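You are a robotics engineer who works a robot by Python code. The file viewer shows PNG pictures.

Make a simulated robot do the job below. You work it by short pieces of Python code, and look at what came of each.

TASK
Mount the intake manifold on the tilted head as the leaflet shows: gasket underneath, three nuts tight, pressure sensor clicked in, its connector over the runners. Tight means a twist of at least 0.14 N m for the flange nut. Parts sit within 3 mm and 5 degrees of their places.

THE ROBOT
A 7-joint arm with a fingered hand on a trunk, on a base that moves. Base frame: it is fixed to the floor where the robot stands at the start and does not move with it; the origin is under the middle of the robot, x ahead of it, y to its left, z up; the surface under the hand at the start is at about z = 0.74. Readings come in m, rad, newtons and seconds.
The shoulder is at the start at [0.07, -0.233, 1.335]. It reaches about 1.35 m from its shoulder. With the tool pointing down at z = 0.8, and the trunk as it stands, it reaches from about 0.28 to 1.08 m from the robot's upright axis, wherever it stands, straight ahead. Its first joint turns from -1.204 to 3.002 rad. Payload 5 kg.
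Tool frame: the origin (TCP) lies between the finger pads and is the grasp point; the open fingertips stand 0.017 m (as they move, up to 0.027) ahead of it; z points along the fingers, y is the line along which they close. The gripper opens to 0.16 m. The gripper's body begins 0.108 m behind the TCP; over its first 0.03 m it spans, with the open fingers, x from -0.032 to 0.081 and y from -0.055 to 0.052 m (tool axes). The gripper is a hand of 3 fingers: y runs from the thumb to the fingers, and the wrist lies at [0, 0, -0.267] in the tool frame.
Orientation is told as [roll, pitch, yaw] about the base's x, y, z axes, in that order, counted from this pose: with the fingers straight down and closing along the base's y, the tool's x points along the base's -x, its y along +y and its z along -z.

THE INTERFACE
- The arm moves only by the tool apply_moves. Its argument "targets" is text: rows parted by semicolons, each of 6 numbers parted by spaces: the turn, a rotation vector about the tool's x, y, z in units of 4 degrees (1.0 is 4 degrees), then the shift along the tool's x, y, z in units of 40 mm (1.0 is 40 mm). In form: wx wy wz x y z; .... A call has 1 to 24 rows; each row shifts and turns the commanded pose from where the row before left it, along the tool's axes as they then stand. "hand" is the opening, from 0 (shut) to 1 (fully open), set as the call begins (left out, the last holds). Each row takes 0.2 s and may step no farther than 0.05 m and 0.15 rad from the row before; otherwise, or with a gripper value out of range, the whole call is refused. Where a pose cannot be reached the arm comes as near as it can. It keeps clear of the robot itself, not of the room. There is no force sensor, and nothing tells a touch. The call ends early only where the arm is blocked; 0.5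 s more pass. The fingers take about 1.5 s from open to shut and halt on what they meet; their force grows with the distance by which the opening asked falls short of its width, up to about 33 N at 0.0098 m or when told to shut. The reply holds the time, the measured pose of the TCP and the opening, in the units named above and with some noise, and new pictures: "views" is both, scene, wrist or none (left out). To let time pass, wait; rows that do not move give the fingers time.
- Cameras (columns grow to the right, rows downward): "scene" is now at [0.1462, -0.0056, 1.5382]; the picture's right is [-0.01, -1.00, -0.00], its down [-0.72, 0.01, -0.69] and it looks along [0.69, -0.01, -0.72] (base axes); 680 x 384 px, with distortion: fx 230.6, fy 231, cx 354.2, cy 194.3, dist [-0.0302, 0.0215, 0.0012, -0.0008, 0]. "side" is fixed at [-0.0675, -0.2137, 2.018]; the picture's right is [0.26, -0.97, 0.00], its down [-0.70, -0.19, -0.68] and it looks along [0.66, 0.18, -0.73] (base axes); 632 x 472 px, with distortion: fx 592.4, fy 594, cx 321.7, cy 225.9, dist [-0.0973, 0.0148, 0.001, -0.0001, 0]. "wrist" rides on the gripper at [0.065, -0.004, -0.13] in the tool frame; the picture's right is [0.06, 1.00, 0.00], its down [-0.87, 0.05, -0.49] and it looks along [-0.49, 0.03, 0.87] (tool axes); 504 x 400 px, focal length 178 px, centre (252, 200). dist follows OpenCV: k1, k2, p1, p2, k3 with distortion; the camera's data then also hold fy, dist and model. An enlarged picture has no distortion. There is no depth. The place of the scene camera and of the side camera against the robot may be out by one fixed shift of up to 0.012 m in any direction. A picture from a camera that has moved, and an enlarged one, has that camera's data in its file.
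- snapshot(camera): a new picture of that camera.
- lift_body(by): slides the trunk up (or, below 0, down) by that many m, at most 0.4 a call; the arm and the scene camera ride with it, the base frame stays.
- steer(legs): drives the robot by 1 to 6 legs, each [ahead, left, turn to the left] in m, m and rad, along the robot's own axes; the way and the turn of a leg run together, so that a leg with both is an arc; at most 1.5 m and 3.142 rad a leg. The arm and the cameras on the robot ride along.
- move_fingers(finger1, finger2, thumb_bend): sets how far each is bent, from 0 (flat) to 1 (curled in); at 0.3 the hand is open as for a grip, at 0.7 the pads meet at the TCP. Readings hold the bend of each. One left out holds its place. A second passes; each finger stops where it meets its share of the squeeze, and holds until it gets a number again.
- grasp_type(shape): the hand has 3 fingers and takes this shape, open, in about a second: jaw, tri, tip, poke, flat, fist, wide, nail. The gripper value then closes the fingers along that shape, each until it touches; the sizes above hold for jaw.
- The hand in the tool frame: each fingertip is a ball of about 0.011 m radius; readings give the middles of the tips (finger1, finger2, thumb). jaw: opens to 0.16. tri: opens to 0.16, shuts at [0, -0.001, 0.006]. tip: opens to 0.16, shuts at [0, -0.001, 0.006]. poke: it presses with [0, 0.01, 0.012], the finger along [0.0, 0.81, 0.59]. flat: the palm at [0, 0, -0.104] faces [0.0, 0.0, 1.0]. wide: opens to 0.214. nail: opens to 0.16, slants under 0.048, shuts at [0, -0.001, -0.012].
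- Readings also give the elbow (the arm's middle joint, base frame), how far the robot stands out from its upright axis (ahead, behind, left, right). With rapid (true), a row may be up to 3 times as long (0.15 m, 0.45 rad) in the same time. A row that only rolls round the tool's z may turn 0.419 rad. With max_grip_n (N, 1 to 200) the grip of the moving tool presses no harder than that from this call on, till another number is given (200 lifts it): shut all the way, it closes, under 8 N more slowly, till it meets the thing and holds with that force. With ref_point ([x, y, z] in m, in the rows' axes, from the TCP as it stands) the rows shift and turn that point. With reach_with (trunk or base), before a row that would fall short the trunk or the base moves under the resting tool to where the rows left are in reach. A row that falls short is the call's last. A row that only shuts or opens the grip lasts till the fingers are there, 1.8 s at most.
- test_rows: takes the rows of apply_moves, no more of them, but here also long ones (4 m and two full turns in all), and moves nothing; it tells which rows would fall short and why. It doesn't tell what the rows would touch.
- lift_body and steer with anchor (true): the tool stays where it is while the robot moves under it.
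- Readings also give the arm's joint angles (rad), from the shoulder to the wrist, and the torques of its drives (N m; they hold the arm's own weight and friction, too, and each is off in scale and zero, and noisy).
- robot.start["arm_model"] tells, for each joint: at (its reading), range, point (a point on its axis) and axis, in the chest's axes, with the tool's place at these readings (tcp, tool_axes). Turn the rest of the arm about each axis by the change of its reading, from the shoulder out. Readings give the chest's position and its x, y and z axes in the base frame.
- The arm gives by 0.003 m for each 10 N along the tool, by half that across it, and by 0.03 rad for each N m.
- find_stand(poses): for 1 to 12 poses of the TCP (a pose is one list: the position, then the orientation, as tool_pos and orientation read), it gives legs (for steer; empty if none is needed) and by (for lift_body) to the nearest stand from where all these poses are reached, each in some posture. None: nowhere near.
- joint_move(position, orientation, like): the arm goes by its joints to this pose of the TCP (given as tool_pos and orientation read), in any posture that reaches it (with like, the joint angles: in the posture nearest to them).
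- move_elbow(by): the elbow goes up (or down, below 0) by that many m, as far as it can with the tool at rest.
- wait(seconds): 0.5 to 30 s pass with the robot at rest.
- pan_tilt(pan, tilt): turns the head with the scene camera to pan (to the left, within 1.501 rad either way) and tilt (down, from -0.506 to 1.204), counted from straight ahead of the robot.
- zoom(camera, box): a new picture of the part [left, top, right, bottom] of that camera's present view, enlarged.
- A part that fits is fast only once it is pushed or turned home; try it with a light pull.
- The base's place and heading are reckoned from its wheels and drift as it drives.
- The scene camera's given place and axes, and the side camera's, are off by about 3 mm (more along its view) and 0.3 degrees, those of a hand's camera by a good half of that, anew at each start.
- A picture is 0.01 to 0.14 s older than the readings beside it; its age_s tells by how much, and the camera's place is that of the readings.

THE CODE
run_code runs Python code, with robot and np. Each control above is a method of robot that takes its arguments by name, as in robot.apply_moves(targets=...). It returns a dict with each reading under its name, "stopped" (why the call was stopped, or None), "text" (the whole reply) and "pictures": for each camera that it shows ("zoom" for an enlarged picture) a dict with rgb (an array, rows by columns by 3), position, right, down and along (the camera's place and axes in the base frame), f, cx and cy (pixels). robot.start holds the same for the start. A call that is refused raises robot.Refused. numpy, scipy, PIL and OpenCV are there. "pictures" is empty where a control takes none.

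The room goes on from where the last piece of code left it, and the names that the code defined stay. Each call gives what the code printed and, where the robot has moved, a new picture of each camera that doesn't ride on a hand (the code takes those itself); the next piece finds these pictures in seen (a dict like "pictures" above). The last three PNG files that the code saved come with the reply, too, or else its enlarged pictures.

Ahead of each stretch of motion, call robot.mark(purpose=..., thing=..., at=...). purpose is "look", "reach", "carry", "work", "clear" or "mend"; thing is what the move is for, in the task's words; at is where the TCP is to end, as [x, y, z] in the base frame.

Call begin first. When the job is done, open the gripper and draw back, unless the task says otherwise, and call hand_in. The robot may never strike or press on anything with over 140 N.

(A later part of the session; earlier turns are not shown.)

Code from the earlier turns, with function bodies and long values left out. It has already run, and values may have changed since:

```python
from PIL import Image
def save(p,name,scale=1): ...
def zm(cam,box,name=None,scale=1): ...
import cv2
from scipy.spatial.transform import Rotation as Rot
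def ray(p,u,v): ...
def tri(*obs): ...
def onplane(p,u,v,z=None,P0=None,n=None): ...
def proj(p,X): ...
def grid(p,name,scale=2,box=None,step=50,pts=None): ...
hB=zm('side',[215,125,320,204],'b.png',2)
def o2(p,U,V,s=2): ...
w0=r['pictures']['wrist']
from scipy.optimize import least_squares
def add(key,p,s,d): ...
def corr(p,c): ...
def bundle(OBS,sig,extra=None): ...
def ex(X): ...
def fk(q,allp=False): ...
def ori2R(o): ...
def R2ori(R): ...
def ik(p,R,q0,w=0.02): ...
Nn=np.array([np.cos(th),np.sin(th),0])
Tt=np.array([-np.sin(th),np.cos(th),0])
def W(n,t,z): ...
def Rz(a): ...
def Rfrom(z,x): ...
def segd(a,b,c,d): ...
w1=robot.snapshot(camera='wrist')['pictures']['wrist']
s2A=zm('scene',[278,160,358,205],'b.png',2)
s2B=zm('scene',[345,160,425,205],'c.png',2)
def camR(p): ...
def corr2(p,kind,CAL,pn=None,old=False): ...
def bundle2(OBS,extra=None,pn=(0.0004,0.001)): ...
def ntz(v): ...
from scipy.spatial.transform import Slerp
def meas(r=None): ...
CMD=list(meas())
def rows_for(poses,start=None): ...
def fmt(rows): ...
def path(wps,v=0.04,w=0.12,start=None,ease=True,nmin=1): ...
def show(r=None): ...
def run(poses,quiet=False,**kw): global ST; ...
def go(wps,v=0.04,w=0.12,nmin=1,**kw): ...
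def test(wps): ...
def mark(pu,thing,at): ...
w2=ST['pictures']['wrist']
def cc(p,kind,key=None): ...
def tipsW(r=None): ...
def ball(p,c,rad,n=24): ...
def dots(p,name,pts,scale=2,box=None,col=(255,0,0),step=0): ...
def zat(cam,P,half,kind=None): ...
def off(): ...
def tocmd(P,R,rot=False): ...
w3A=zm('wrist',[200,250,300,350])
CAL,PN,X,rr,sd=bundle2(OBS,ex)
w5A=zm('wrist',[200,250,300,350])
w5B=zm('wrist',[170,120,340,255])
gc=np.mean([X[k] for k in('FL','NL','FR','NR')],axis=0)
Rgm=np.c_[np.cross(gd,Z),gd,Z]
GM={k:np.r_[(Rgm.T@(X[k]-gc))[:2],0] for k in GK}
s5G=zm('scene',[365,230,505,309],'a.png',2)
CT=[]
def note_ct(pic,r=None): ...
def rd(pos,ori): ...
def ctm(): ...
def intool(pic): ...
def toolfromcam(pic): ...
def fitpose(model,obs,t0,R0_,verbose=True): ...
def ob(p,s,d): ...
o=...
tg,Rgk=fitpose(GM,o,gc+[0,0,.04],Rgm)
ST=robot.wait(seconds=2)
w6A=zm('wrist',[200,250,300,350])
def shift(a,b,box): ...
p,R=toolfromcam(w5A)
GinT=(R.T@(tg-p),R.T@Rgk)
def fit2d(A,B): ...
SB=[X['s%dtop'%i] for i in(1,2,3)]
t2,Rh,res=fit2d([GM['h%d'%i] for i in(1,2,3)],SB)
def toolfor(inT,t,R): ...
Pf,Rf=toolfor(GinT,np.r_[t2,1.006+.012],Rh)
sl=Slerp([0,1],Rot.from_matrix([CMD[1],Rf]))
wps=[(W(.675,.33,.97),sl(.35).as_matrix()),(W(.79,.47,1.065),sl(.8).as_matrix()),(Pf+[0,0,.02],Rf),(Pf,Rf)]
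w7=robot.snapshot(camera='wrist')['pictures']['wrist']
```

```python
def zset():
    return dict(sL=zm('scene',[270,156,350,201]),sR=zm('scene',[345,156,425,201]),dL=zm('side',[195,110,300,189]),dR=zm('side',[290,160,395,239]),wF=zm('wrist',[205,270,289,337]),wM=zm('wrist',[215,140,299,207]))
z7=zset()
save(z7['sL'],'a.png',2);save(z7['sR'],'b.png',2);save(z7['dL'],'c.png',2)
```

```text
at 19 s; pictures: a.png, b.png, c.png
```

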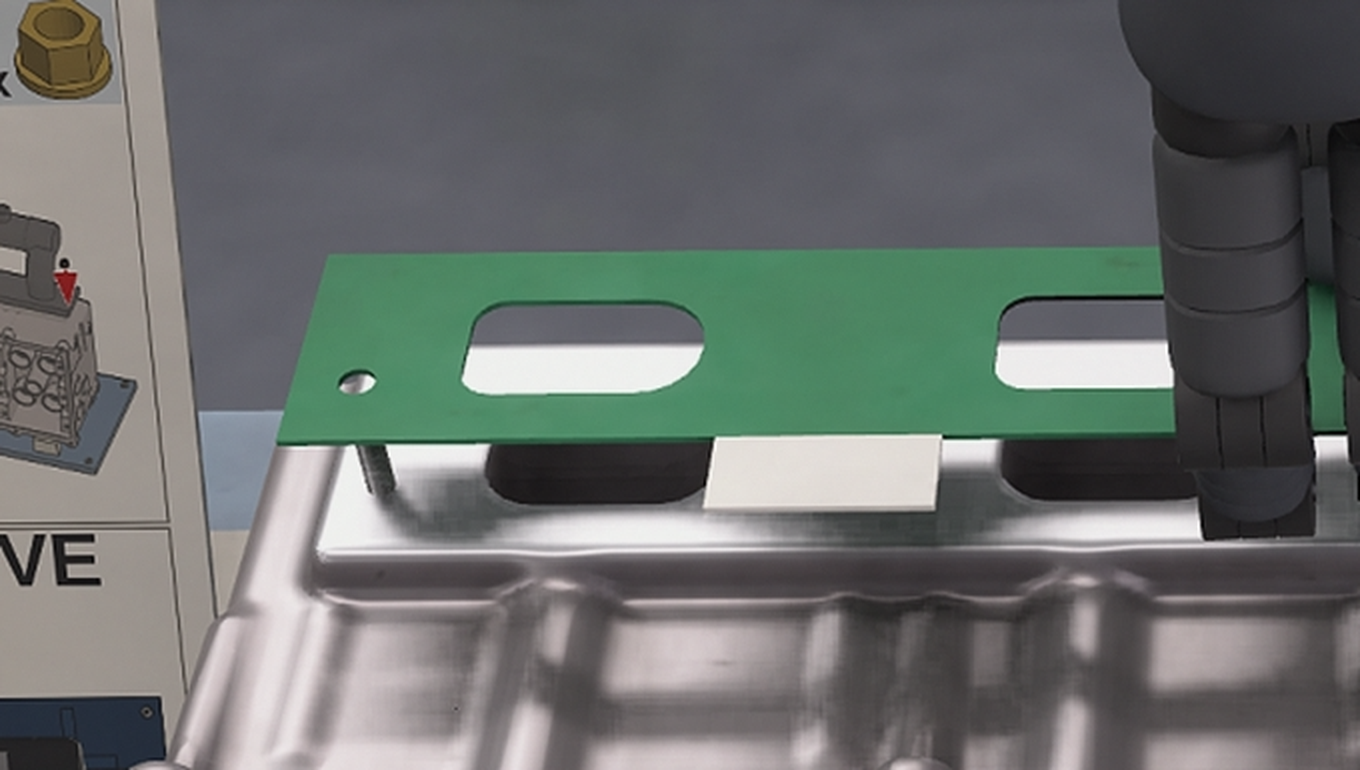

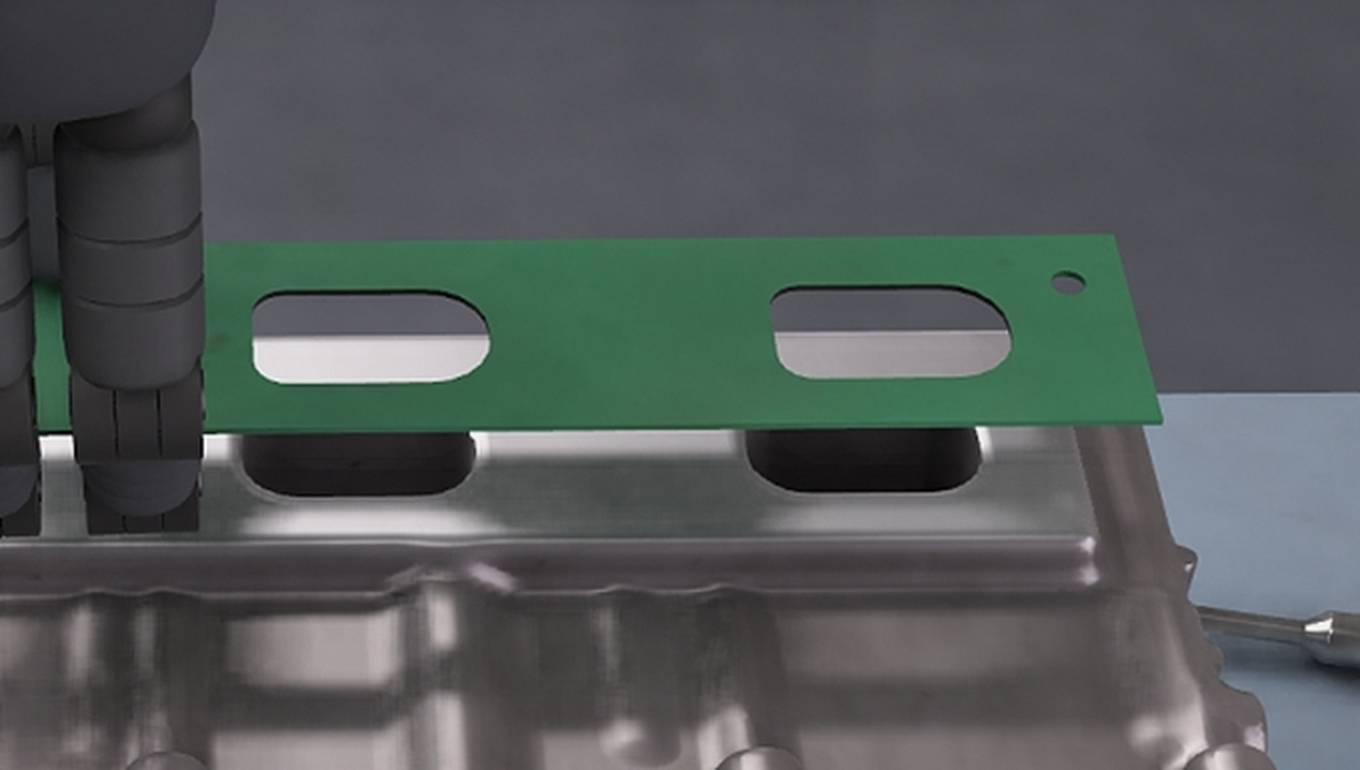

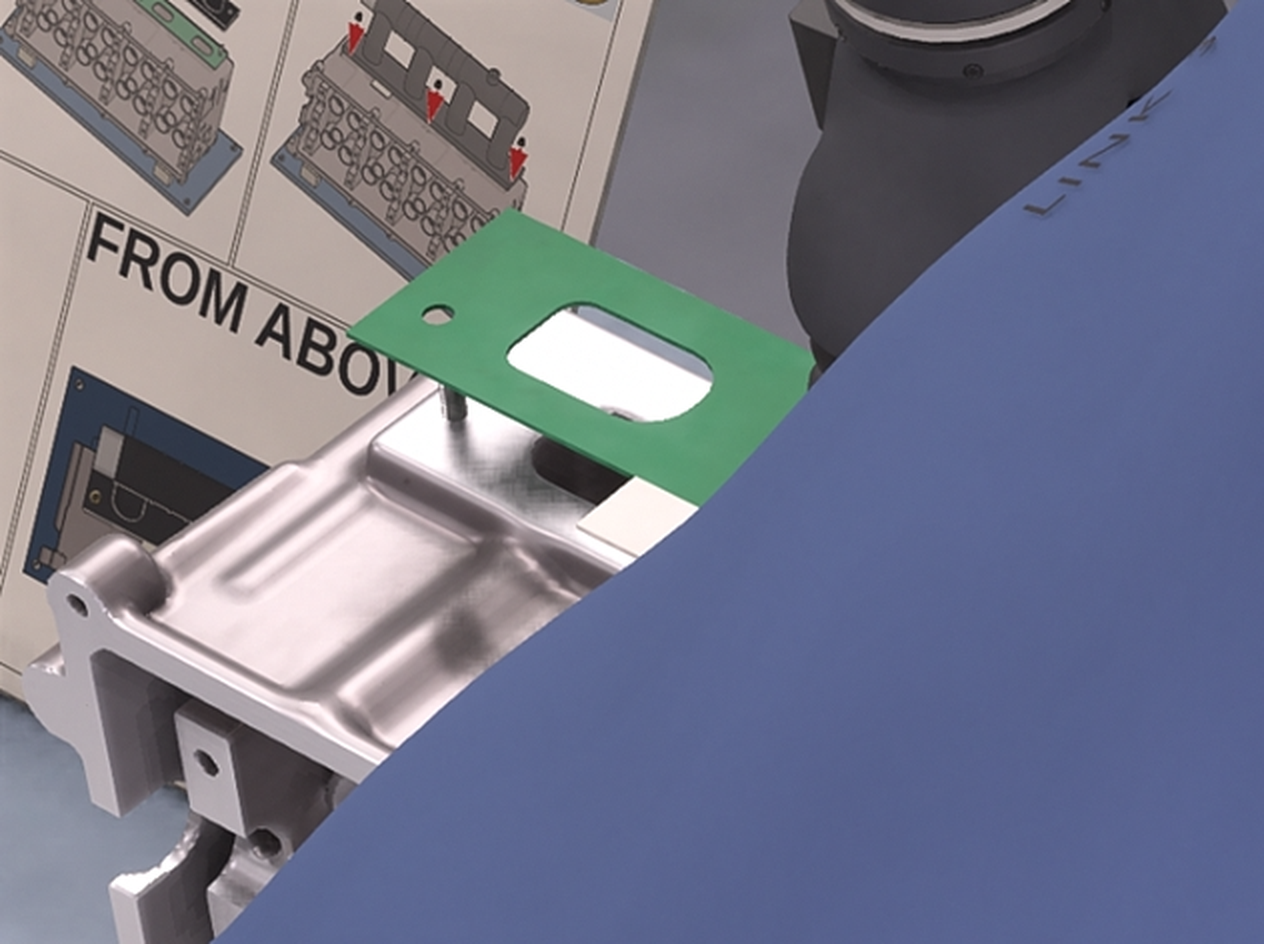

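```python
save(z7['dR'],'a.png',2);save(z7['wF'],'b.png',2);save(z7['wM'],'c.png',2)
```

```text
at 19 s; pictures: a.png, b.png, c.png
```

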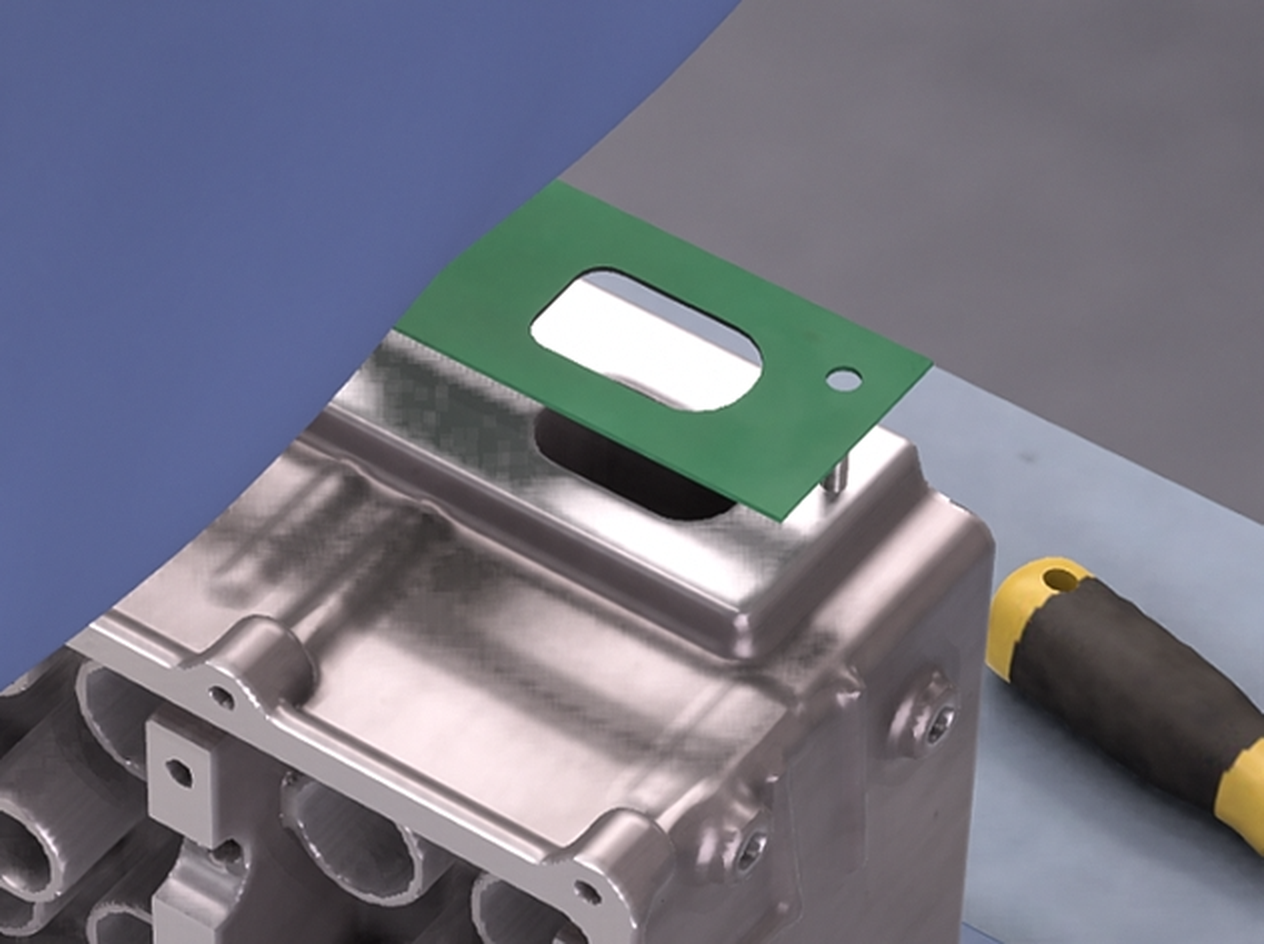

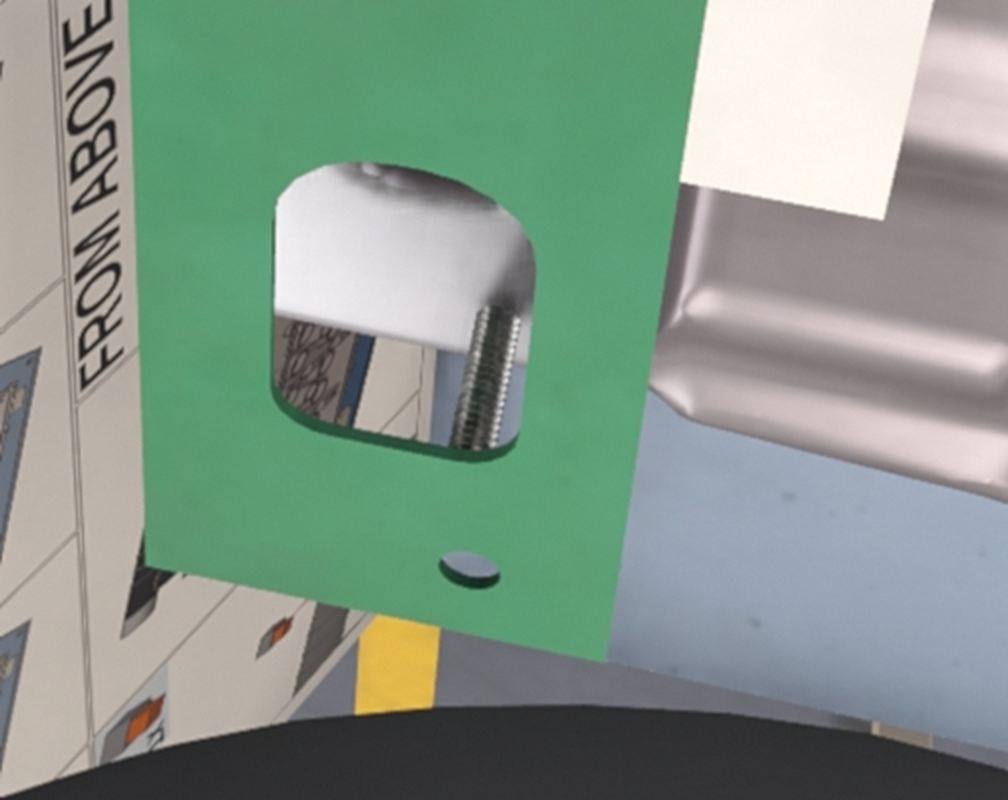

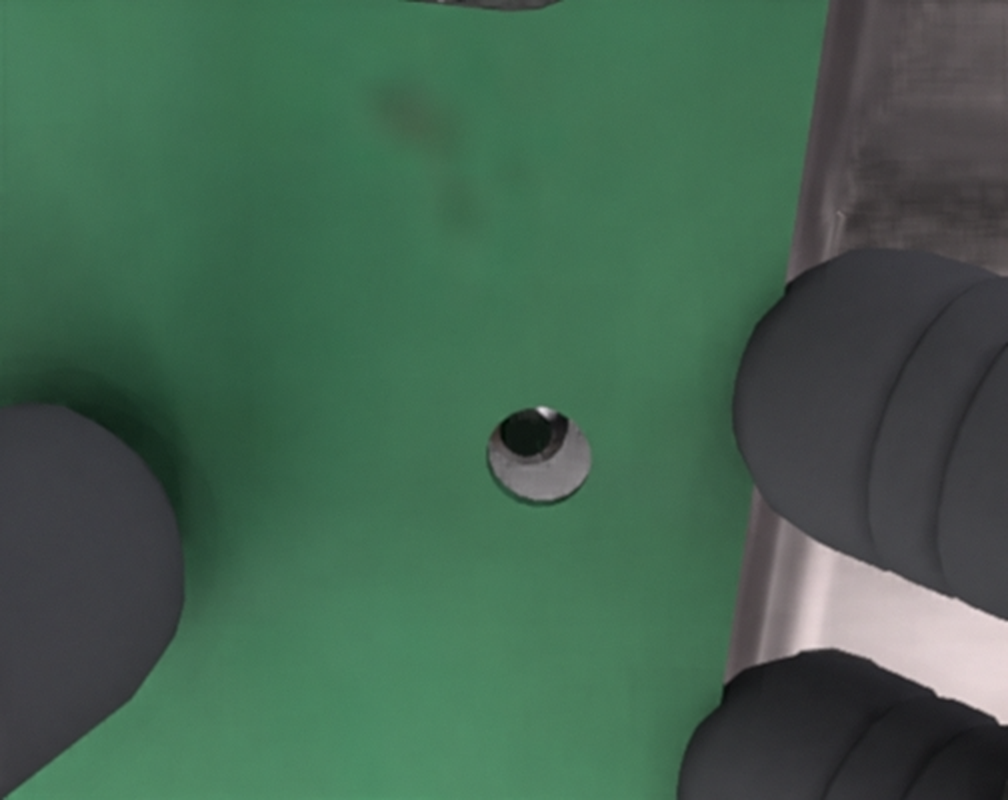

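```python
def gray(p): return cv2.cvtColor(p['rgb'],cv2.COLOR_RGB2GRAY).astype(np.float32)
def patch(p,P,hn,ht,res=0.0004,n=None,e1=None,e2=None):
    e1=-Tt if e1 is None else e1; e2=-Nn if e2 is None else e2
    a=np.arange(-ht,ht,res);b=np.arange(-hn,hn,res);A,B=np.meshgrid(a,b)
    uv=proj(p,(P+A[...,None]*e1+B[...,None]*e2).reshape(-1,3)).reshape(A.shape+(2,)).astype(np.float32)
    return cv2.remap(gray(p),uv[...,0],uv[...,1],cv2.INTER_CUBIC)
def match(ref,new,P,hn,ht,clip=None,res=0.0004,**kw):
    A=patch(ref,P,hn,ht,res,**kw);B=patch(new,P,hn+.004,ht+.004,res,**kw)
    if clip: A=np.clip(A,*clip);B=np.clip(B,*clip)
    M=cv2.matchTemplate(B,A,cv2.TM_CCOEFF_NORMED);_,c,_,(x,y)=cv2.minMaxLoc(M)
    if not(0<x<M.shape[1]-1 and 0<y<M.shape[0]-1): return None,0
    dx=.5*(M[y,x-1]-M[y,x+1])/(M[y,x-1]-2*M[y,x]+M[y,x+1]);dy=.5*(M[y-1,x]-M[y+1,x])/(M[y-1,x]-2*M[y,x]+M[y+1,x])
    e1=kw.get('e1',-Tt);e2=kw.get('e2',-Nn)
    return ((x+dx)*res-.004)*e1+((y+dy)*res-.004)*e2,c
refL=cc(s2A,'scene','scene2');refR=cc(s2B,'scene','scene2')
def reg_scene(z):
    out=[]
    for ref,new,k in((refL,z['sL'],'port1'),(refR,z['sR'],'port3'),(refR,z['sR'],'port4')):
        P=X[k]-Nn*.0105;d,c=match(ref,cc(new,'scene'),P,.005,.03,clip=(30,80));print(k,ntz(d)*1e3,round(c,3))
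        out.append((P,new,*proj(cc(new,'scene'),P+d)))
    return out
def joint(model,obs,stat,t0,R0_,sig=(.0006,.002),w=.4):
    # obs: (name,key,kind,pic,u,v); stat: (P,key,kind,pic,u,v)
    keys=list(dict.fromkeys([o[1] for o in obs+stat]))
    def f(x):
        R=Rot.from_rotvec(x[3:6]).as_matrix()@R0_;pn={k:x[6+6*i:12+6*i] for i,k in enumerate(keys)};res=[]
        for k,key,kind,p,u,v in obs: res+=list((proj(corr2(p,kind,CAL,pn[key],kind=='side'),t0+x[:3]+R@model[k])-[u,v])/w)
        for P,key,kind,p,u,v in stat: res+=list((proj(corr2(p,kind,CAL,pn[key],kind=='side'),P)-[u,v])/w)
        for k in keys: s=.3 if k=='side' else 1; res+=list(pn[k][:3]/sig[0]/s)+list(pn[k][3:]/sig[1]/s)
        return np.array(res)
    s=least_squares(f,np.zeros(6+6*len(keys)),x_scale=.001,loss='soft_l1')
    n=2*len(obs+stat);print('res',np.round(s.fun[:n]*w,1));print({k:s.x[6+6*i:12+6*i] for i,k in enumerate(keys)})
    print('sd',np.sqrt(np.diag(np.linalg.inv(s.jac.T@s.jac)))[:6]*1e3)
    global LASTPN; LASTPN={k:s.x[6+6*i:12+6*i] for i,k in enumerate(keys)}
    return t0+s.x[:3],Rot.from_rotvec(s.x[3:6]).as_matrix()@R0_
def O(kind,p,s,d): return [(k,kind,kind,p,(U+.5)/s-.5,(V+.5)/s-.5) for k,(U,V) in d.items()]
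def S(kind,p,s,d): return [(X[k],kind,kind,p,(U+.5)/s-.5,(V+.5)/s-.5) for k,(U,V) in d.items()]
z=z7
obs=O('scene',z['sL'],2,{'h1':(357,381),'FL':(328,254),'NL':(276,441),'tabFR':(942,435),'tabNR':(936,506)})+O('scene',z['sR'],2,{'h3':(1068,282),'FR':(1114,234),'NR':(1163,421)})
obs+=O('side',z['dL'],2,{'h1':(437,314),'FL':(510,206),'NL':(347,332)})+O('side',z['dR'],2,{'h3':(843,378),'FR':(934,362),'NR':(783,517)})
obs+=O('wrist',z['wF'],2,{'h1':(470,569),'FL':(146,566),'NL':(608,662)})+O('wrist',z['wM'],2,{'h2':(539,456)})
stat=[(P,'scene','scene',p,u,v) for P,p,u,v in reg_scene(z)]+S('scene',z['sL'],2,{'s1base':(381,487)})
stat+=S('side',z['dL'],2,{'s1base':(455,414)})+S('side',z['dR'],2,{'s3base':(833,485),'boltC':(221,697),'boltD':(588,891)})+S('side',hB,2,{'s1top':(203,159),'s2top':(907,518)})
stat+=S('wrist',z['wM'],2,{'s2top':(526,432)})+S('wrist',z['wF'],2,{'s1base':(501,306)})
tg,Rgk=joint(GM,obs,stat,np.r_[t2,1.018],Rh)
def report(model,t,R):
    for i in(1,2,3): print(i,'hole-stud mm',np.round(ntz(t+R@model['h%d'%i]-X['s%dtop'%i])*1e3,2))
    print('rot mrad',ntz(Rot.from_matrix(R@Rh.T).as_rotvec())*1e3)
report(GM,tg,Rgk)
```

```text
port1 [0.8431 0.0266 0.    ] 0.977
port3 [ 0.5404 -0.3656  0.    ] 0.981
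port4 [ 0.5089 -0.4077  0.    ] 0.99
res [-0.5  0.1 -0.3 -0.3 -0.4 -0.1  1.  -0.3  0.1 -0.   0.3  0.3 -0.   0.2  0.6 -0.3  0.6 -0.  -0.5  0.1 -0.9 -0.1  1.1  0.1 -0.2 -0.6  0.   1.   0.
  0.2  0.7 -0.  -0.9 -0.9 -0.   0.1  0.3  0.1 -0.7 -0.1 -0.8 -0.   0.9  1.1  0.6  1.6 -0.2 -0.2 -0.4 -0.5 -0.2  0.   0.3  0.1  0.2 -0.1  0.1 -0.2
  0.   3.3]
{'scene': array([-0.0005, -0.    ,  0.0004,  0.0001,  0.0006,  0.0006]), 'side': array([ 0.    ,  0.    , -0.    , -0.0001,  0.0001,  0.0001]), 'wrist': array([-0.0005,  0.0005, -0.0001,  0.0014,  0.0008,  0.0006])}
sd [0.0999 0.0848 0.1564 1.0542 2.3135 0.5961]
1 hole-stud mm [-2.22 -1.41  9.56]
2 hole-stud mm [-1.97 -1.91  9.57]
3 hole-stud mm [-1.64 -2.12 10.07]
rot mrad [  0.758  -15.4858   1.3429]
at 19 s; pictures: none, as the robot has not moved
```

```python
print(ST['chest position'])
def moveobj(t,R,t_new,R_new):
    p,Rt=CMD;pm,_=meas();dR=R_new@R.T
    return (p+(t_new+dR@(pm-t))-pm,dR@Rt)
go([moveobj(tg,Rgk,np.r_[t2,1.0059+.004],Rh)],nmin=3)
print(ST['chest position'])
z8=zset();note_ct(z8['wF'])
def mosaic(items,name):
    ims=[]
    for p,box,s in items:
        im=Image.fromarray(p['rgb']).crop(box);ims.append(im.resize((im.width*s,im.height*s),Image.BICUBIC))
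    o=Image.new('RGB',(sum(i.width for i in ims),max(i.height for i in ims)));x=0
    for i in ims: o.paste(i,(x,0));x+=i.width
    o.save(name)
mosaic([(z8['sL'],(130,120,230,270),6),(z8['sR'],(490,110,590,260),6)],'a.png')
mosaic([(z8['dL'],(170,100,270,250),6),(z8['dR'],(380,150,480,300),6)],'b.png')
mosaic([(z8['wF'],(180,130,330,350),4),(z8['wM'],(200,130,350,350),4)],'c.png')
```

```text
[0.3353, 0.409, 1.3351]
t 19.9 stopped None ntz [0.9001 0.5256 1.0209] err mm [-1.72 -0.22  0.36] rot mrad [ 3.8 -6.4 -2.7] w 0.038
  q [1.979, 0.288, -2.018, 1.888, -1.168, 0.112, -0.014] tq [48.33, 1.83, 21.76, -0.76, 0.16, -0.85, 0.4] 
  tips [[0.0146, 0.03, 0.0063], [-0.015, 0.0291, 0.0062], [0.0001, -0.0283, 0.0042]] bend [0.61, 0.61, 0.61]
[0.3351, 0.4093, 1.3351]
at 20 s; pictures: scene, side, a.png, b.png, c.png
```

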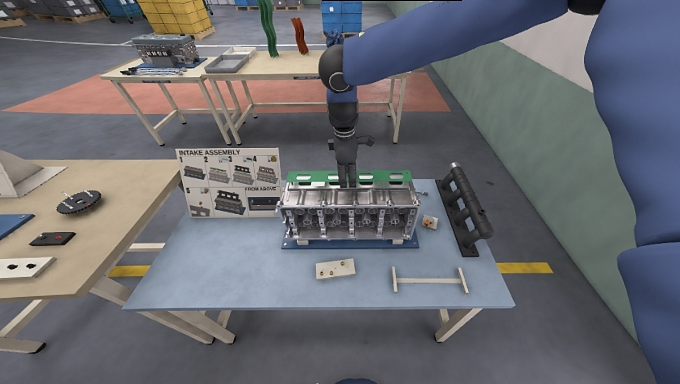

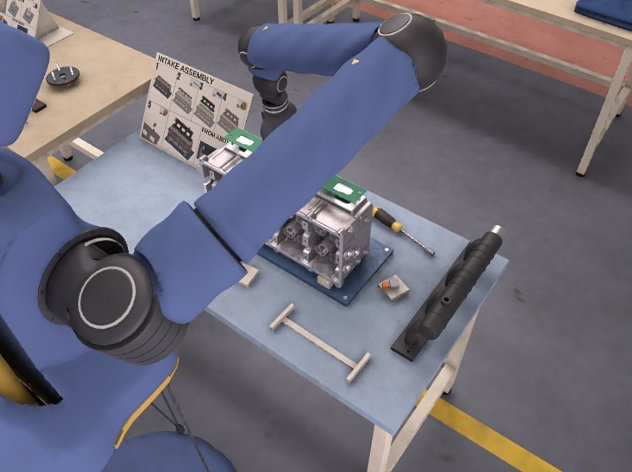

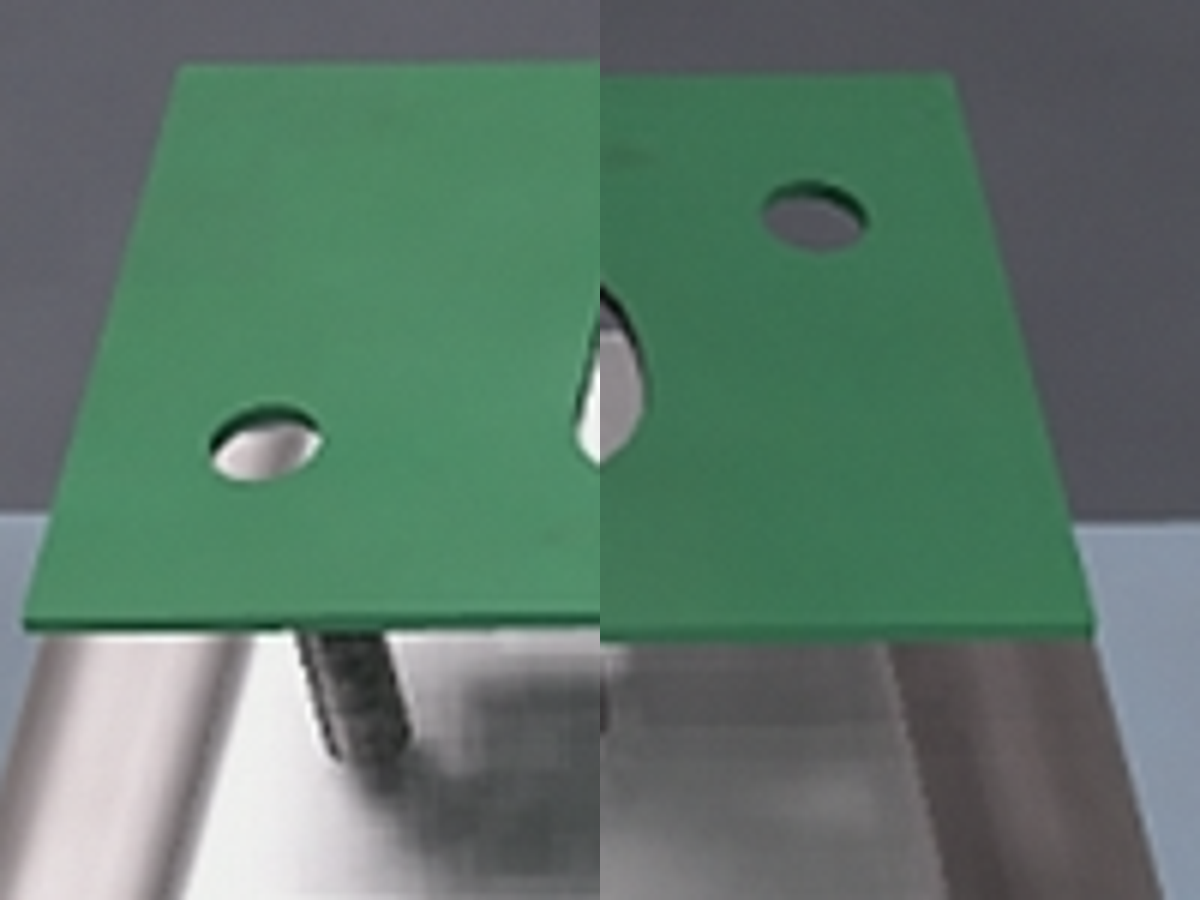

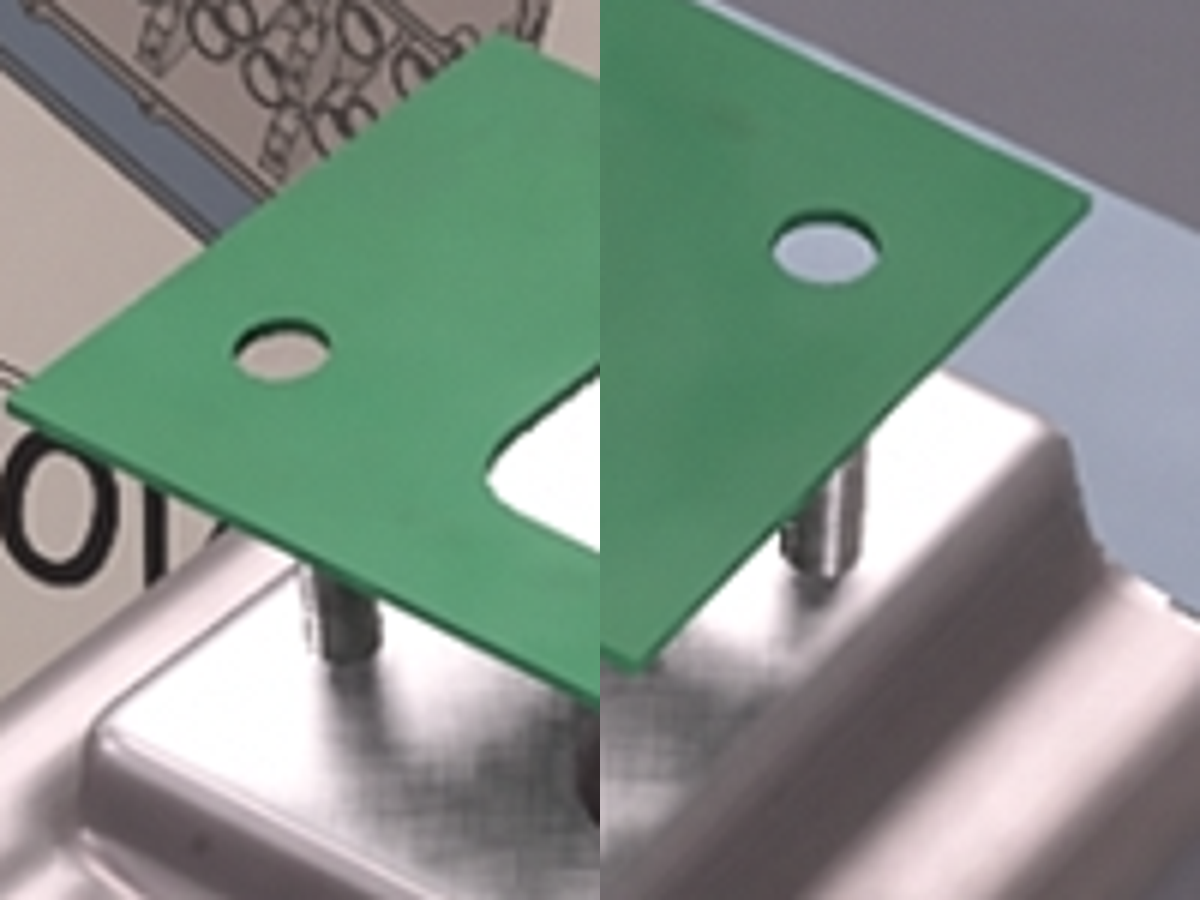

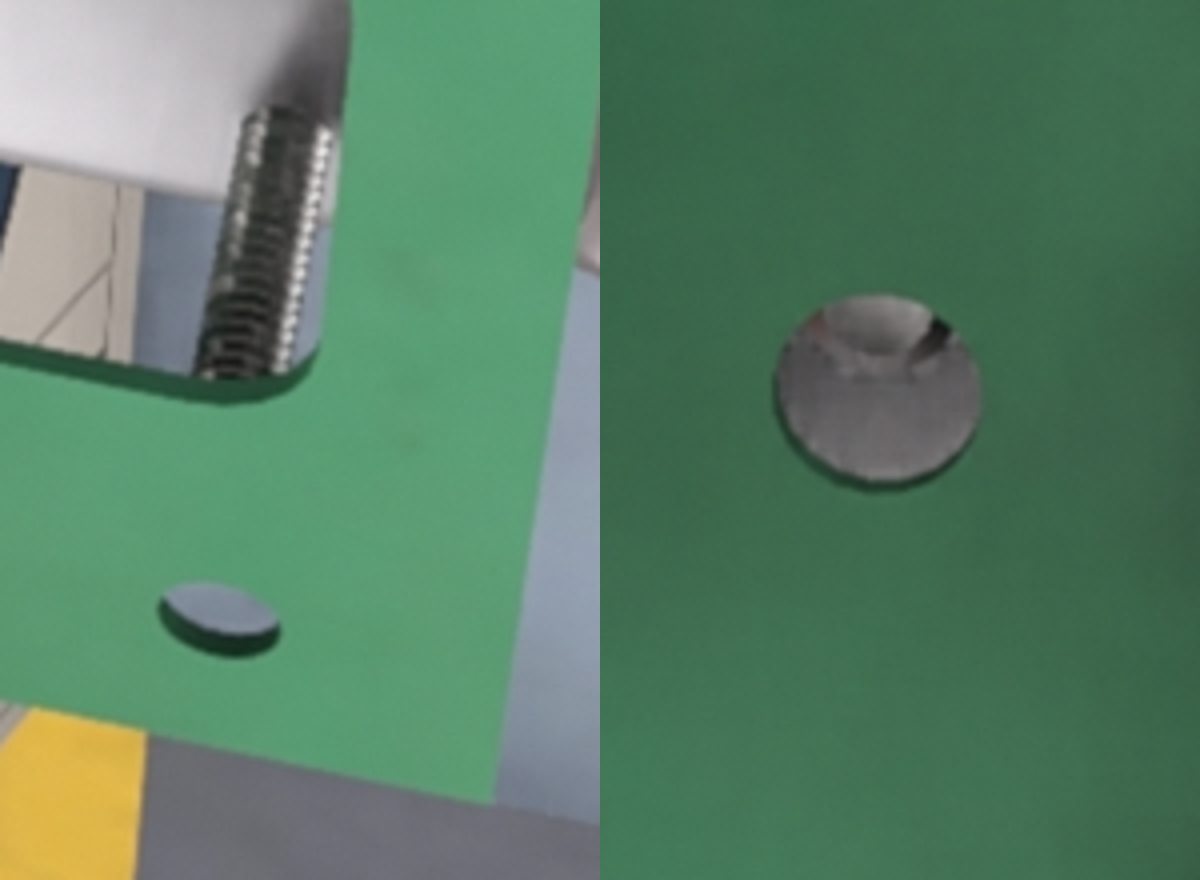

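```python
def mp(box,s,x0,d): return {k:(box[0]+(U-x0+.5)/s-.5,box[1]+(V+.5)/s-.5) for k,(U,V) in d.items()}
z=z8
obs=O('scene',z['sL'],1,mp((130,120),6,0,{'h1':(265,443),'FL':(178,65),'NL':(24,621)}))+O('scene',z['sR'],1,mp((490,110),6,600,{'h3':(815,216),'FR':(953,73),'NR':(1097,623)}))
obs+=O('side',z['dL'],1,mp((170,100),6,0,{'h1':(282,349),'FL':(500,33),'NL':(5,400)}))+O('side',z['dR'],1,mp((380,150),6,600,{'h3':(826,246),'FR':(1093,197),'NR':(640,660)}))
obs+=O('wrist',z['wF'],1,mp((180,130),4,0,{'h1':(220,620),'NL':(494,805)}))+O('wrist',z['wM'],1,mp((200,130),4,600,{'h2':(878,392)}))
stat=[(P,'scene','scene',p,u,v) for P,p,u,v in reg_scene(z)]+S('scene',z['sL'],1,mp((130,120),6,0,{'s1base':(370,742)}))
stat+=S('side',z['dL'],1,mp((170,100),6,0,{'s1base':(349,640)}))+S('side',z['dR'],1,mp((380,150),6,600,{'s3base':(818,555)}))+S('side',hB,2,{'s1top':(203,159),'s2top':(907,518)})
stat+=S('wrist',z['wM'],1,mp((200,130),4,600,{'s2top':(877,306)}))+S('wrist',z['wF'],1,mp((180,130),4,0,{'s1base':(291,132)}))
tg,Rgk=joint(GM,obs,stat,np.r_[t2,1.012],Rh);report(GM,tg,Rgk)
```

```text
port1 [0.818  0.0807 0.    ] 0.937
port3 [ 0.5256 -0.445   0.    ] 0.976
port4 [ 0.4807 -0.4606  0.    ] 0.989
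res [-0.3  0.1  0.4  0.2 -0.6 -0.2  0.4  0.  -0.   0.2  0.9  0.   0.3  0.3 -0.4  0.   0.1  0.3  0.3 -0.  -0.2 -0.2  0.1  0.4  0.1  0.4 -0.2 -0.2 -0.2
  0.2  0.4 -0.3 -0.7 -0.3 -0.8 -0.2  0.1  0.4 -0.1  1.4 -0.3 -0.3  0.2 -0.7 -0.  -0.6  0.2 -0.1  0.1 -0.2]
{'scene': array([-0.0002,  0.0002,  0.0002, -0.0004,  0.0008,  0.0006]), 'side': array([ 0.    ,  0.    , -0.    , -0.0006,  0.0001,  0.0005]), 'wrist': array([-0.0002,  0.0006,  0.    , -0.0002,  0.0008,  0.0002])}
sd [0.1039 0.0795 0.1533 1.0891 2.8826 0.5592]
1 hole-stud mm [-0.95  1.34  6.31]
2 hole-stud mm [-0.81  0.84  6.39]
3 hole-stud mm [-0.59  0.61  6.62]
rot mrad [ 0.4837 -3.5122  0.8025]
at 20 s; pictures: none, as the robot has not moved
```

```python
go([(CMD[0]+W(.0008,-.0009,-.0043),Rz(-.0008)@CMD[1])],nmin=3)
z9=zset();note_ct(z9['wF'])
def gm(z):
    mosaic([(z['sL'],(130,120,230,270),6),(z['sR'],(490,110,590,260),6)],'a.png')
    mosaic([(z['dL'],(170,100,270,250),6),(z['dR'],(380,150,480,300),6)],'b.png')
    mosaic([(z['wF'],(180,130,330,350),4),(z['wM'],(200,130,350,350),4)],'c.png')
gm(z9)
```

```text
t 20.5 stopped None ntz [0.9007 0.5239 1.0185] err mm [-1.98 -1.04  2.26] rot mrad [ 3.8 -6.4 -1.9] w 0.038
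  q [1.976, 0.288, -2.018, 1.887, -1.168, 0.108, -0.014] tq [48.56, 1.17, 21.64, 0.62, 0.41, -0.94, 0.39] 
  tips [[0.0146, 0.03, 0.0063], [-0.015, 0.0291, 0.0062], [0.0001, -0.0283, 0.0042]] bend [0.61, 0.61, 0.61]
at 21 s; pictures: scene, side, a.png, b.png, c.png
```

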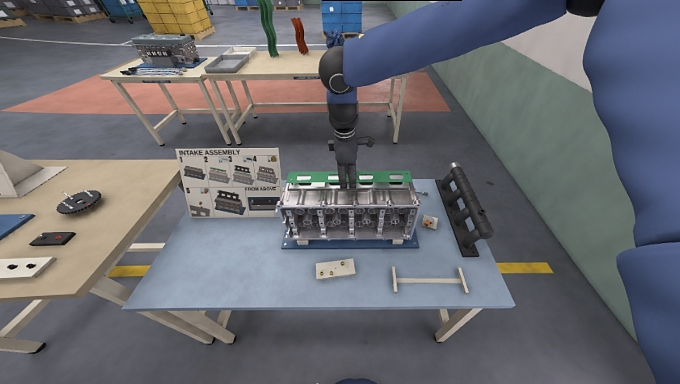

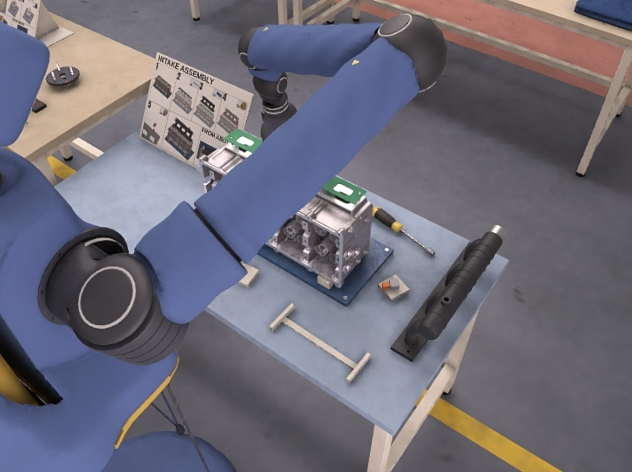

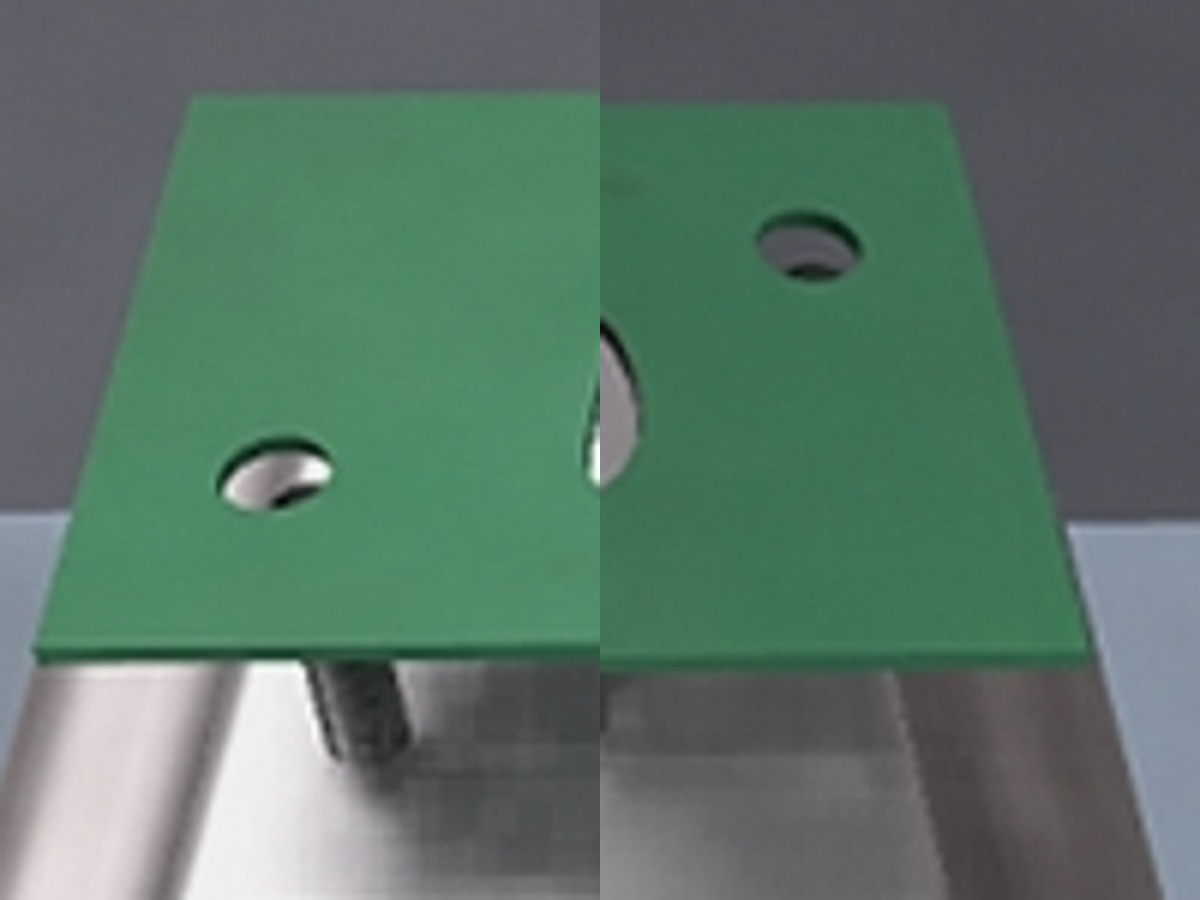

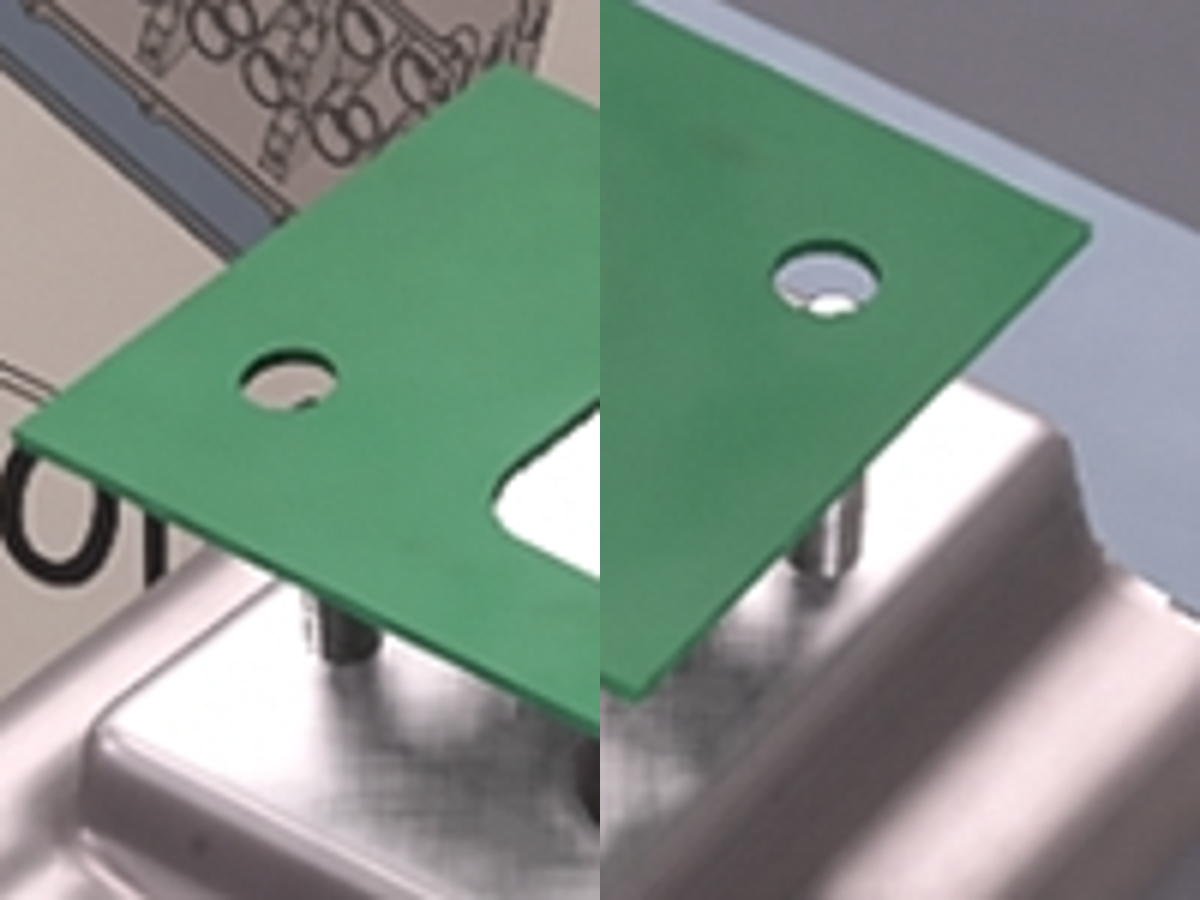

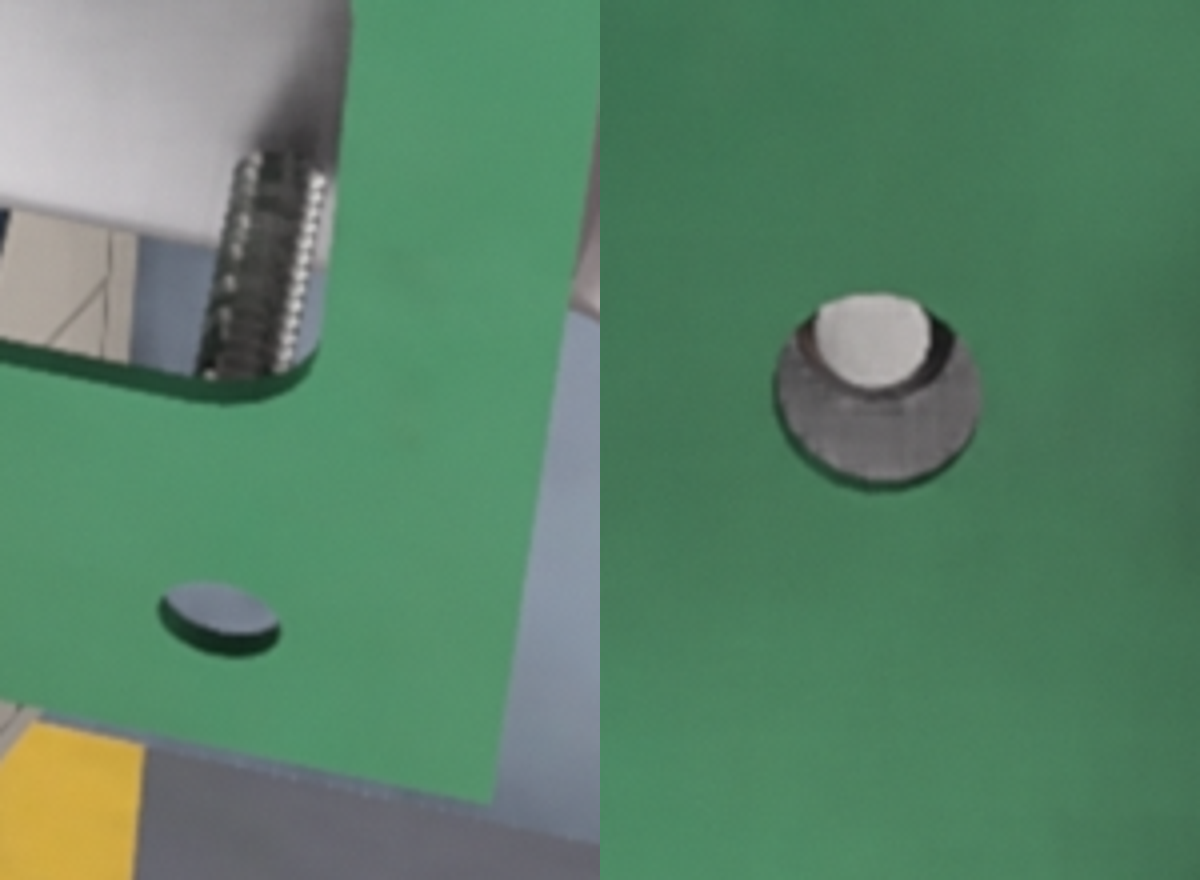

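```python
z=z9
obs=O('scene',z['sL'],1,mp((130,120),6,0,{'h1':(275,473),'FL':(188,94),'NL':(33,650)}))+O('scene',z['sR'],1,mp((490,110),6,600,{'h3':(808,246),'FR':(946,102),'NR':(1090,652)}))
obs+=O('side',z['dL'],1,mp((170,100),6,0,{'h1':(288,379),'FL':(506,62),'NL':(12,430)}))+O('side',z['dR'],1,mp((380,150),6,600,{'h3':(826,277),'FR':(1093,227),'NR':(640,690)}))
obs+=O('wrist',z['wF'],1,mp((180,130),4,0,{'h1':(220,620),'NL':(493,805)}))+O('wrist',z['wM'],1,mp((200,130),4,600,{'h2':(878,392)}))
stat=[(P,'scene','scene',p,u,v) for P,p,u,v in reg_scene(z)]+S('scene',z['sL'],1,mp((130,120),6,0,{'s1base':(370,742)}))
stat+=S('side',z['dL'],1,mp((170,100),6,0,{'s1base':(349,640)}))+S('side',z['dR'],1,mp((380,150),6,600,{'s3base':(818,555),'s3top':(831,315)}))+S('side',hB,2,{'s1top':(203,159),'s2top':(907,518)})
stat+=S('wrist',z['wM'],1,mp((200,130),4,600,{'s2top':(873,335)}))+S('wrist',z['wF'],1,mp((180,130),4,0,{'s1base':(283,178)}))
tg,Rgk=joint(GM,obs,stat,np.r_[t2,1.012],Rh);report(GM,tg,Rgk)
d=np.r_[t2,0]-np.r_[tg[:2],0]; print(ntz(d))
if np.linalg.norm(d)<.0013:
    run([(CMD[0]+d+[0,0,-.001],CMD[1])]+[(CMD[0]+d+[0,0,-a],CMD[1]) for a in(.0025,.004,.0055,.007,.009)])
    z10=zset();gm(z10)
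```

```text
port1 [0.8891 0.0365 0.    ] 0.951
port3 [ 0.6115 -0.4064  0.    ] 0.957
port4 [ 0.512  -0.4166  0.    ] 0.979
res [-0.3  0.1  0.3  0.3 -0.3 -0.   0.4 -0.   0.   0.3  0.8  0.2  0.3  0.2 -0.5  0.1 -0.   0.3  0.2 -0.2 -0.3 -0.2  0.1  0.4 -0.1  0.5 -0.2 -0.1 -0.2
  0.1  0.2 -0.5 -0.7 -0.4 -0.7 -0.3  0.1  0.1 -0.1  1.3 -0.4 -0.2  0.6  0.1  0.2 -0.8 -0.1 -0.7  0.1 -0.1  0.5 -0.3]
{'scene': array([-0.0003,  0.0003,  0.0002, -0.0005,  0.0009,  0.0007]), 'side': array([ 0.    ,  0.    , -0.    , -0.0009,  0.    ,  0.0007]), 'wrist': array([ 0.0002, -0.0007,  0.0004,  0.    ,  0.    ,  0.0012])}
sd [0.0998 0.0756 0.1501 1.1163 3.0622 0.5986]
1 hole-stud mm [-0.8   1.31  3.29]
2 hole-stud mm [-0.61  0.81  3.4 ]
3 hole-stud mm [-0.34  0.59  3.66]
rot mrad [ 0.3508 -4.0583  1.0431]
[ 0.0006 -0.0009  0.    ]
t 22.2 stopped None ntz [0.9026 0.5231 1.009 ] err mm [-0.67 -0.91  1.76] rot mrad [ 1.8 -6.4 -3.9] w 0.0381
  q [1.962, 0.288, -2.025, 1.881, -1.162, 0.094, -0.017] tq [48.8, 2.1, 21.46, -1.36, -0.06, -1.12, 0.31] 
  tips [[0.0146, 0.03, 0.0063], [-0.0155, 0.0305, 0.0061], [0.0001, -0.0283, 0.0042]] bend [0.6, 0.61, 0.61]
at 22 s; pictures: scene, side, a.png, b.png, c.png
```

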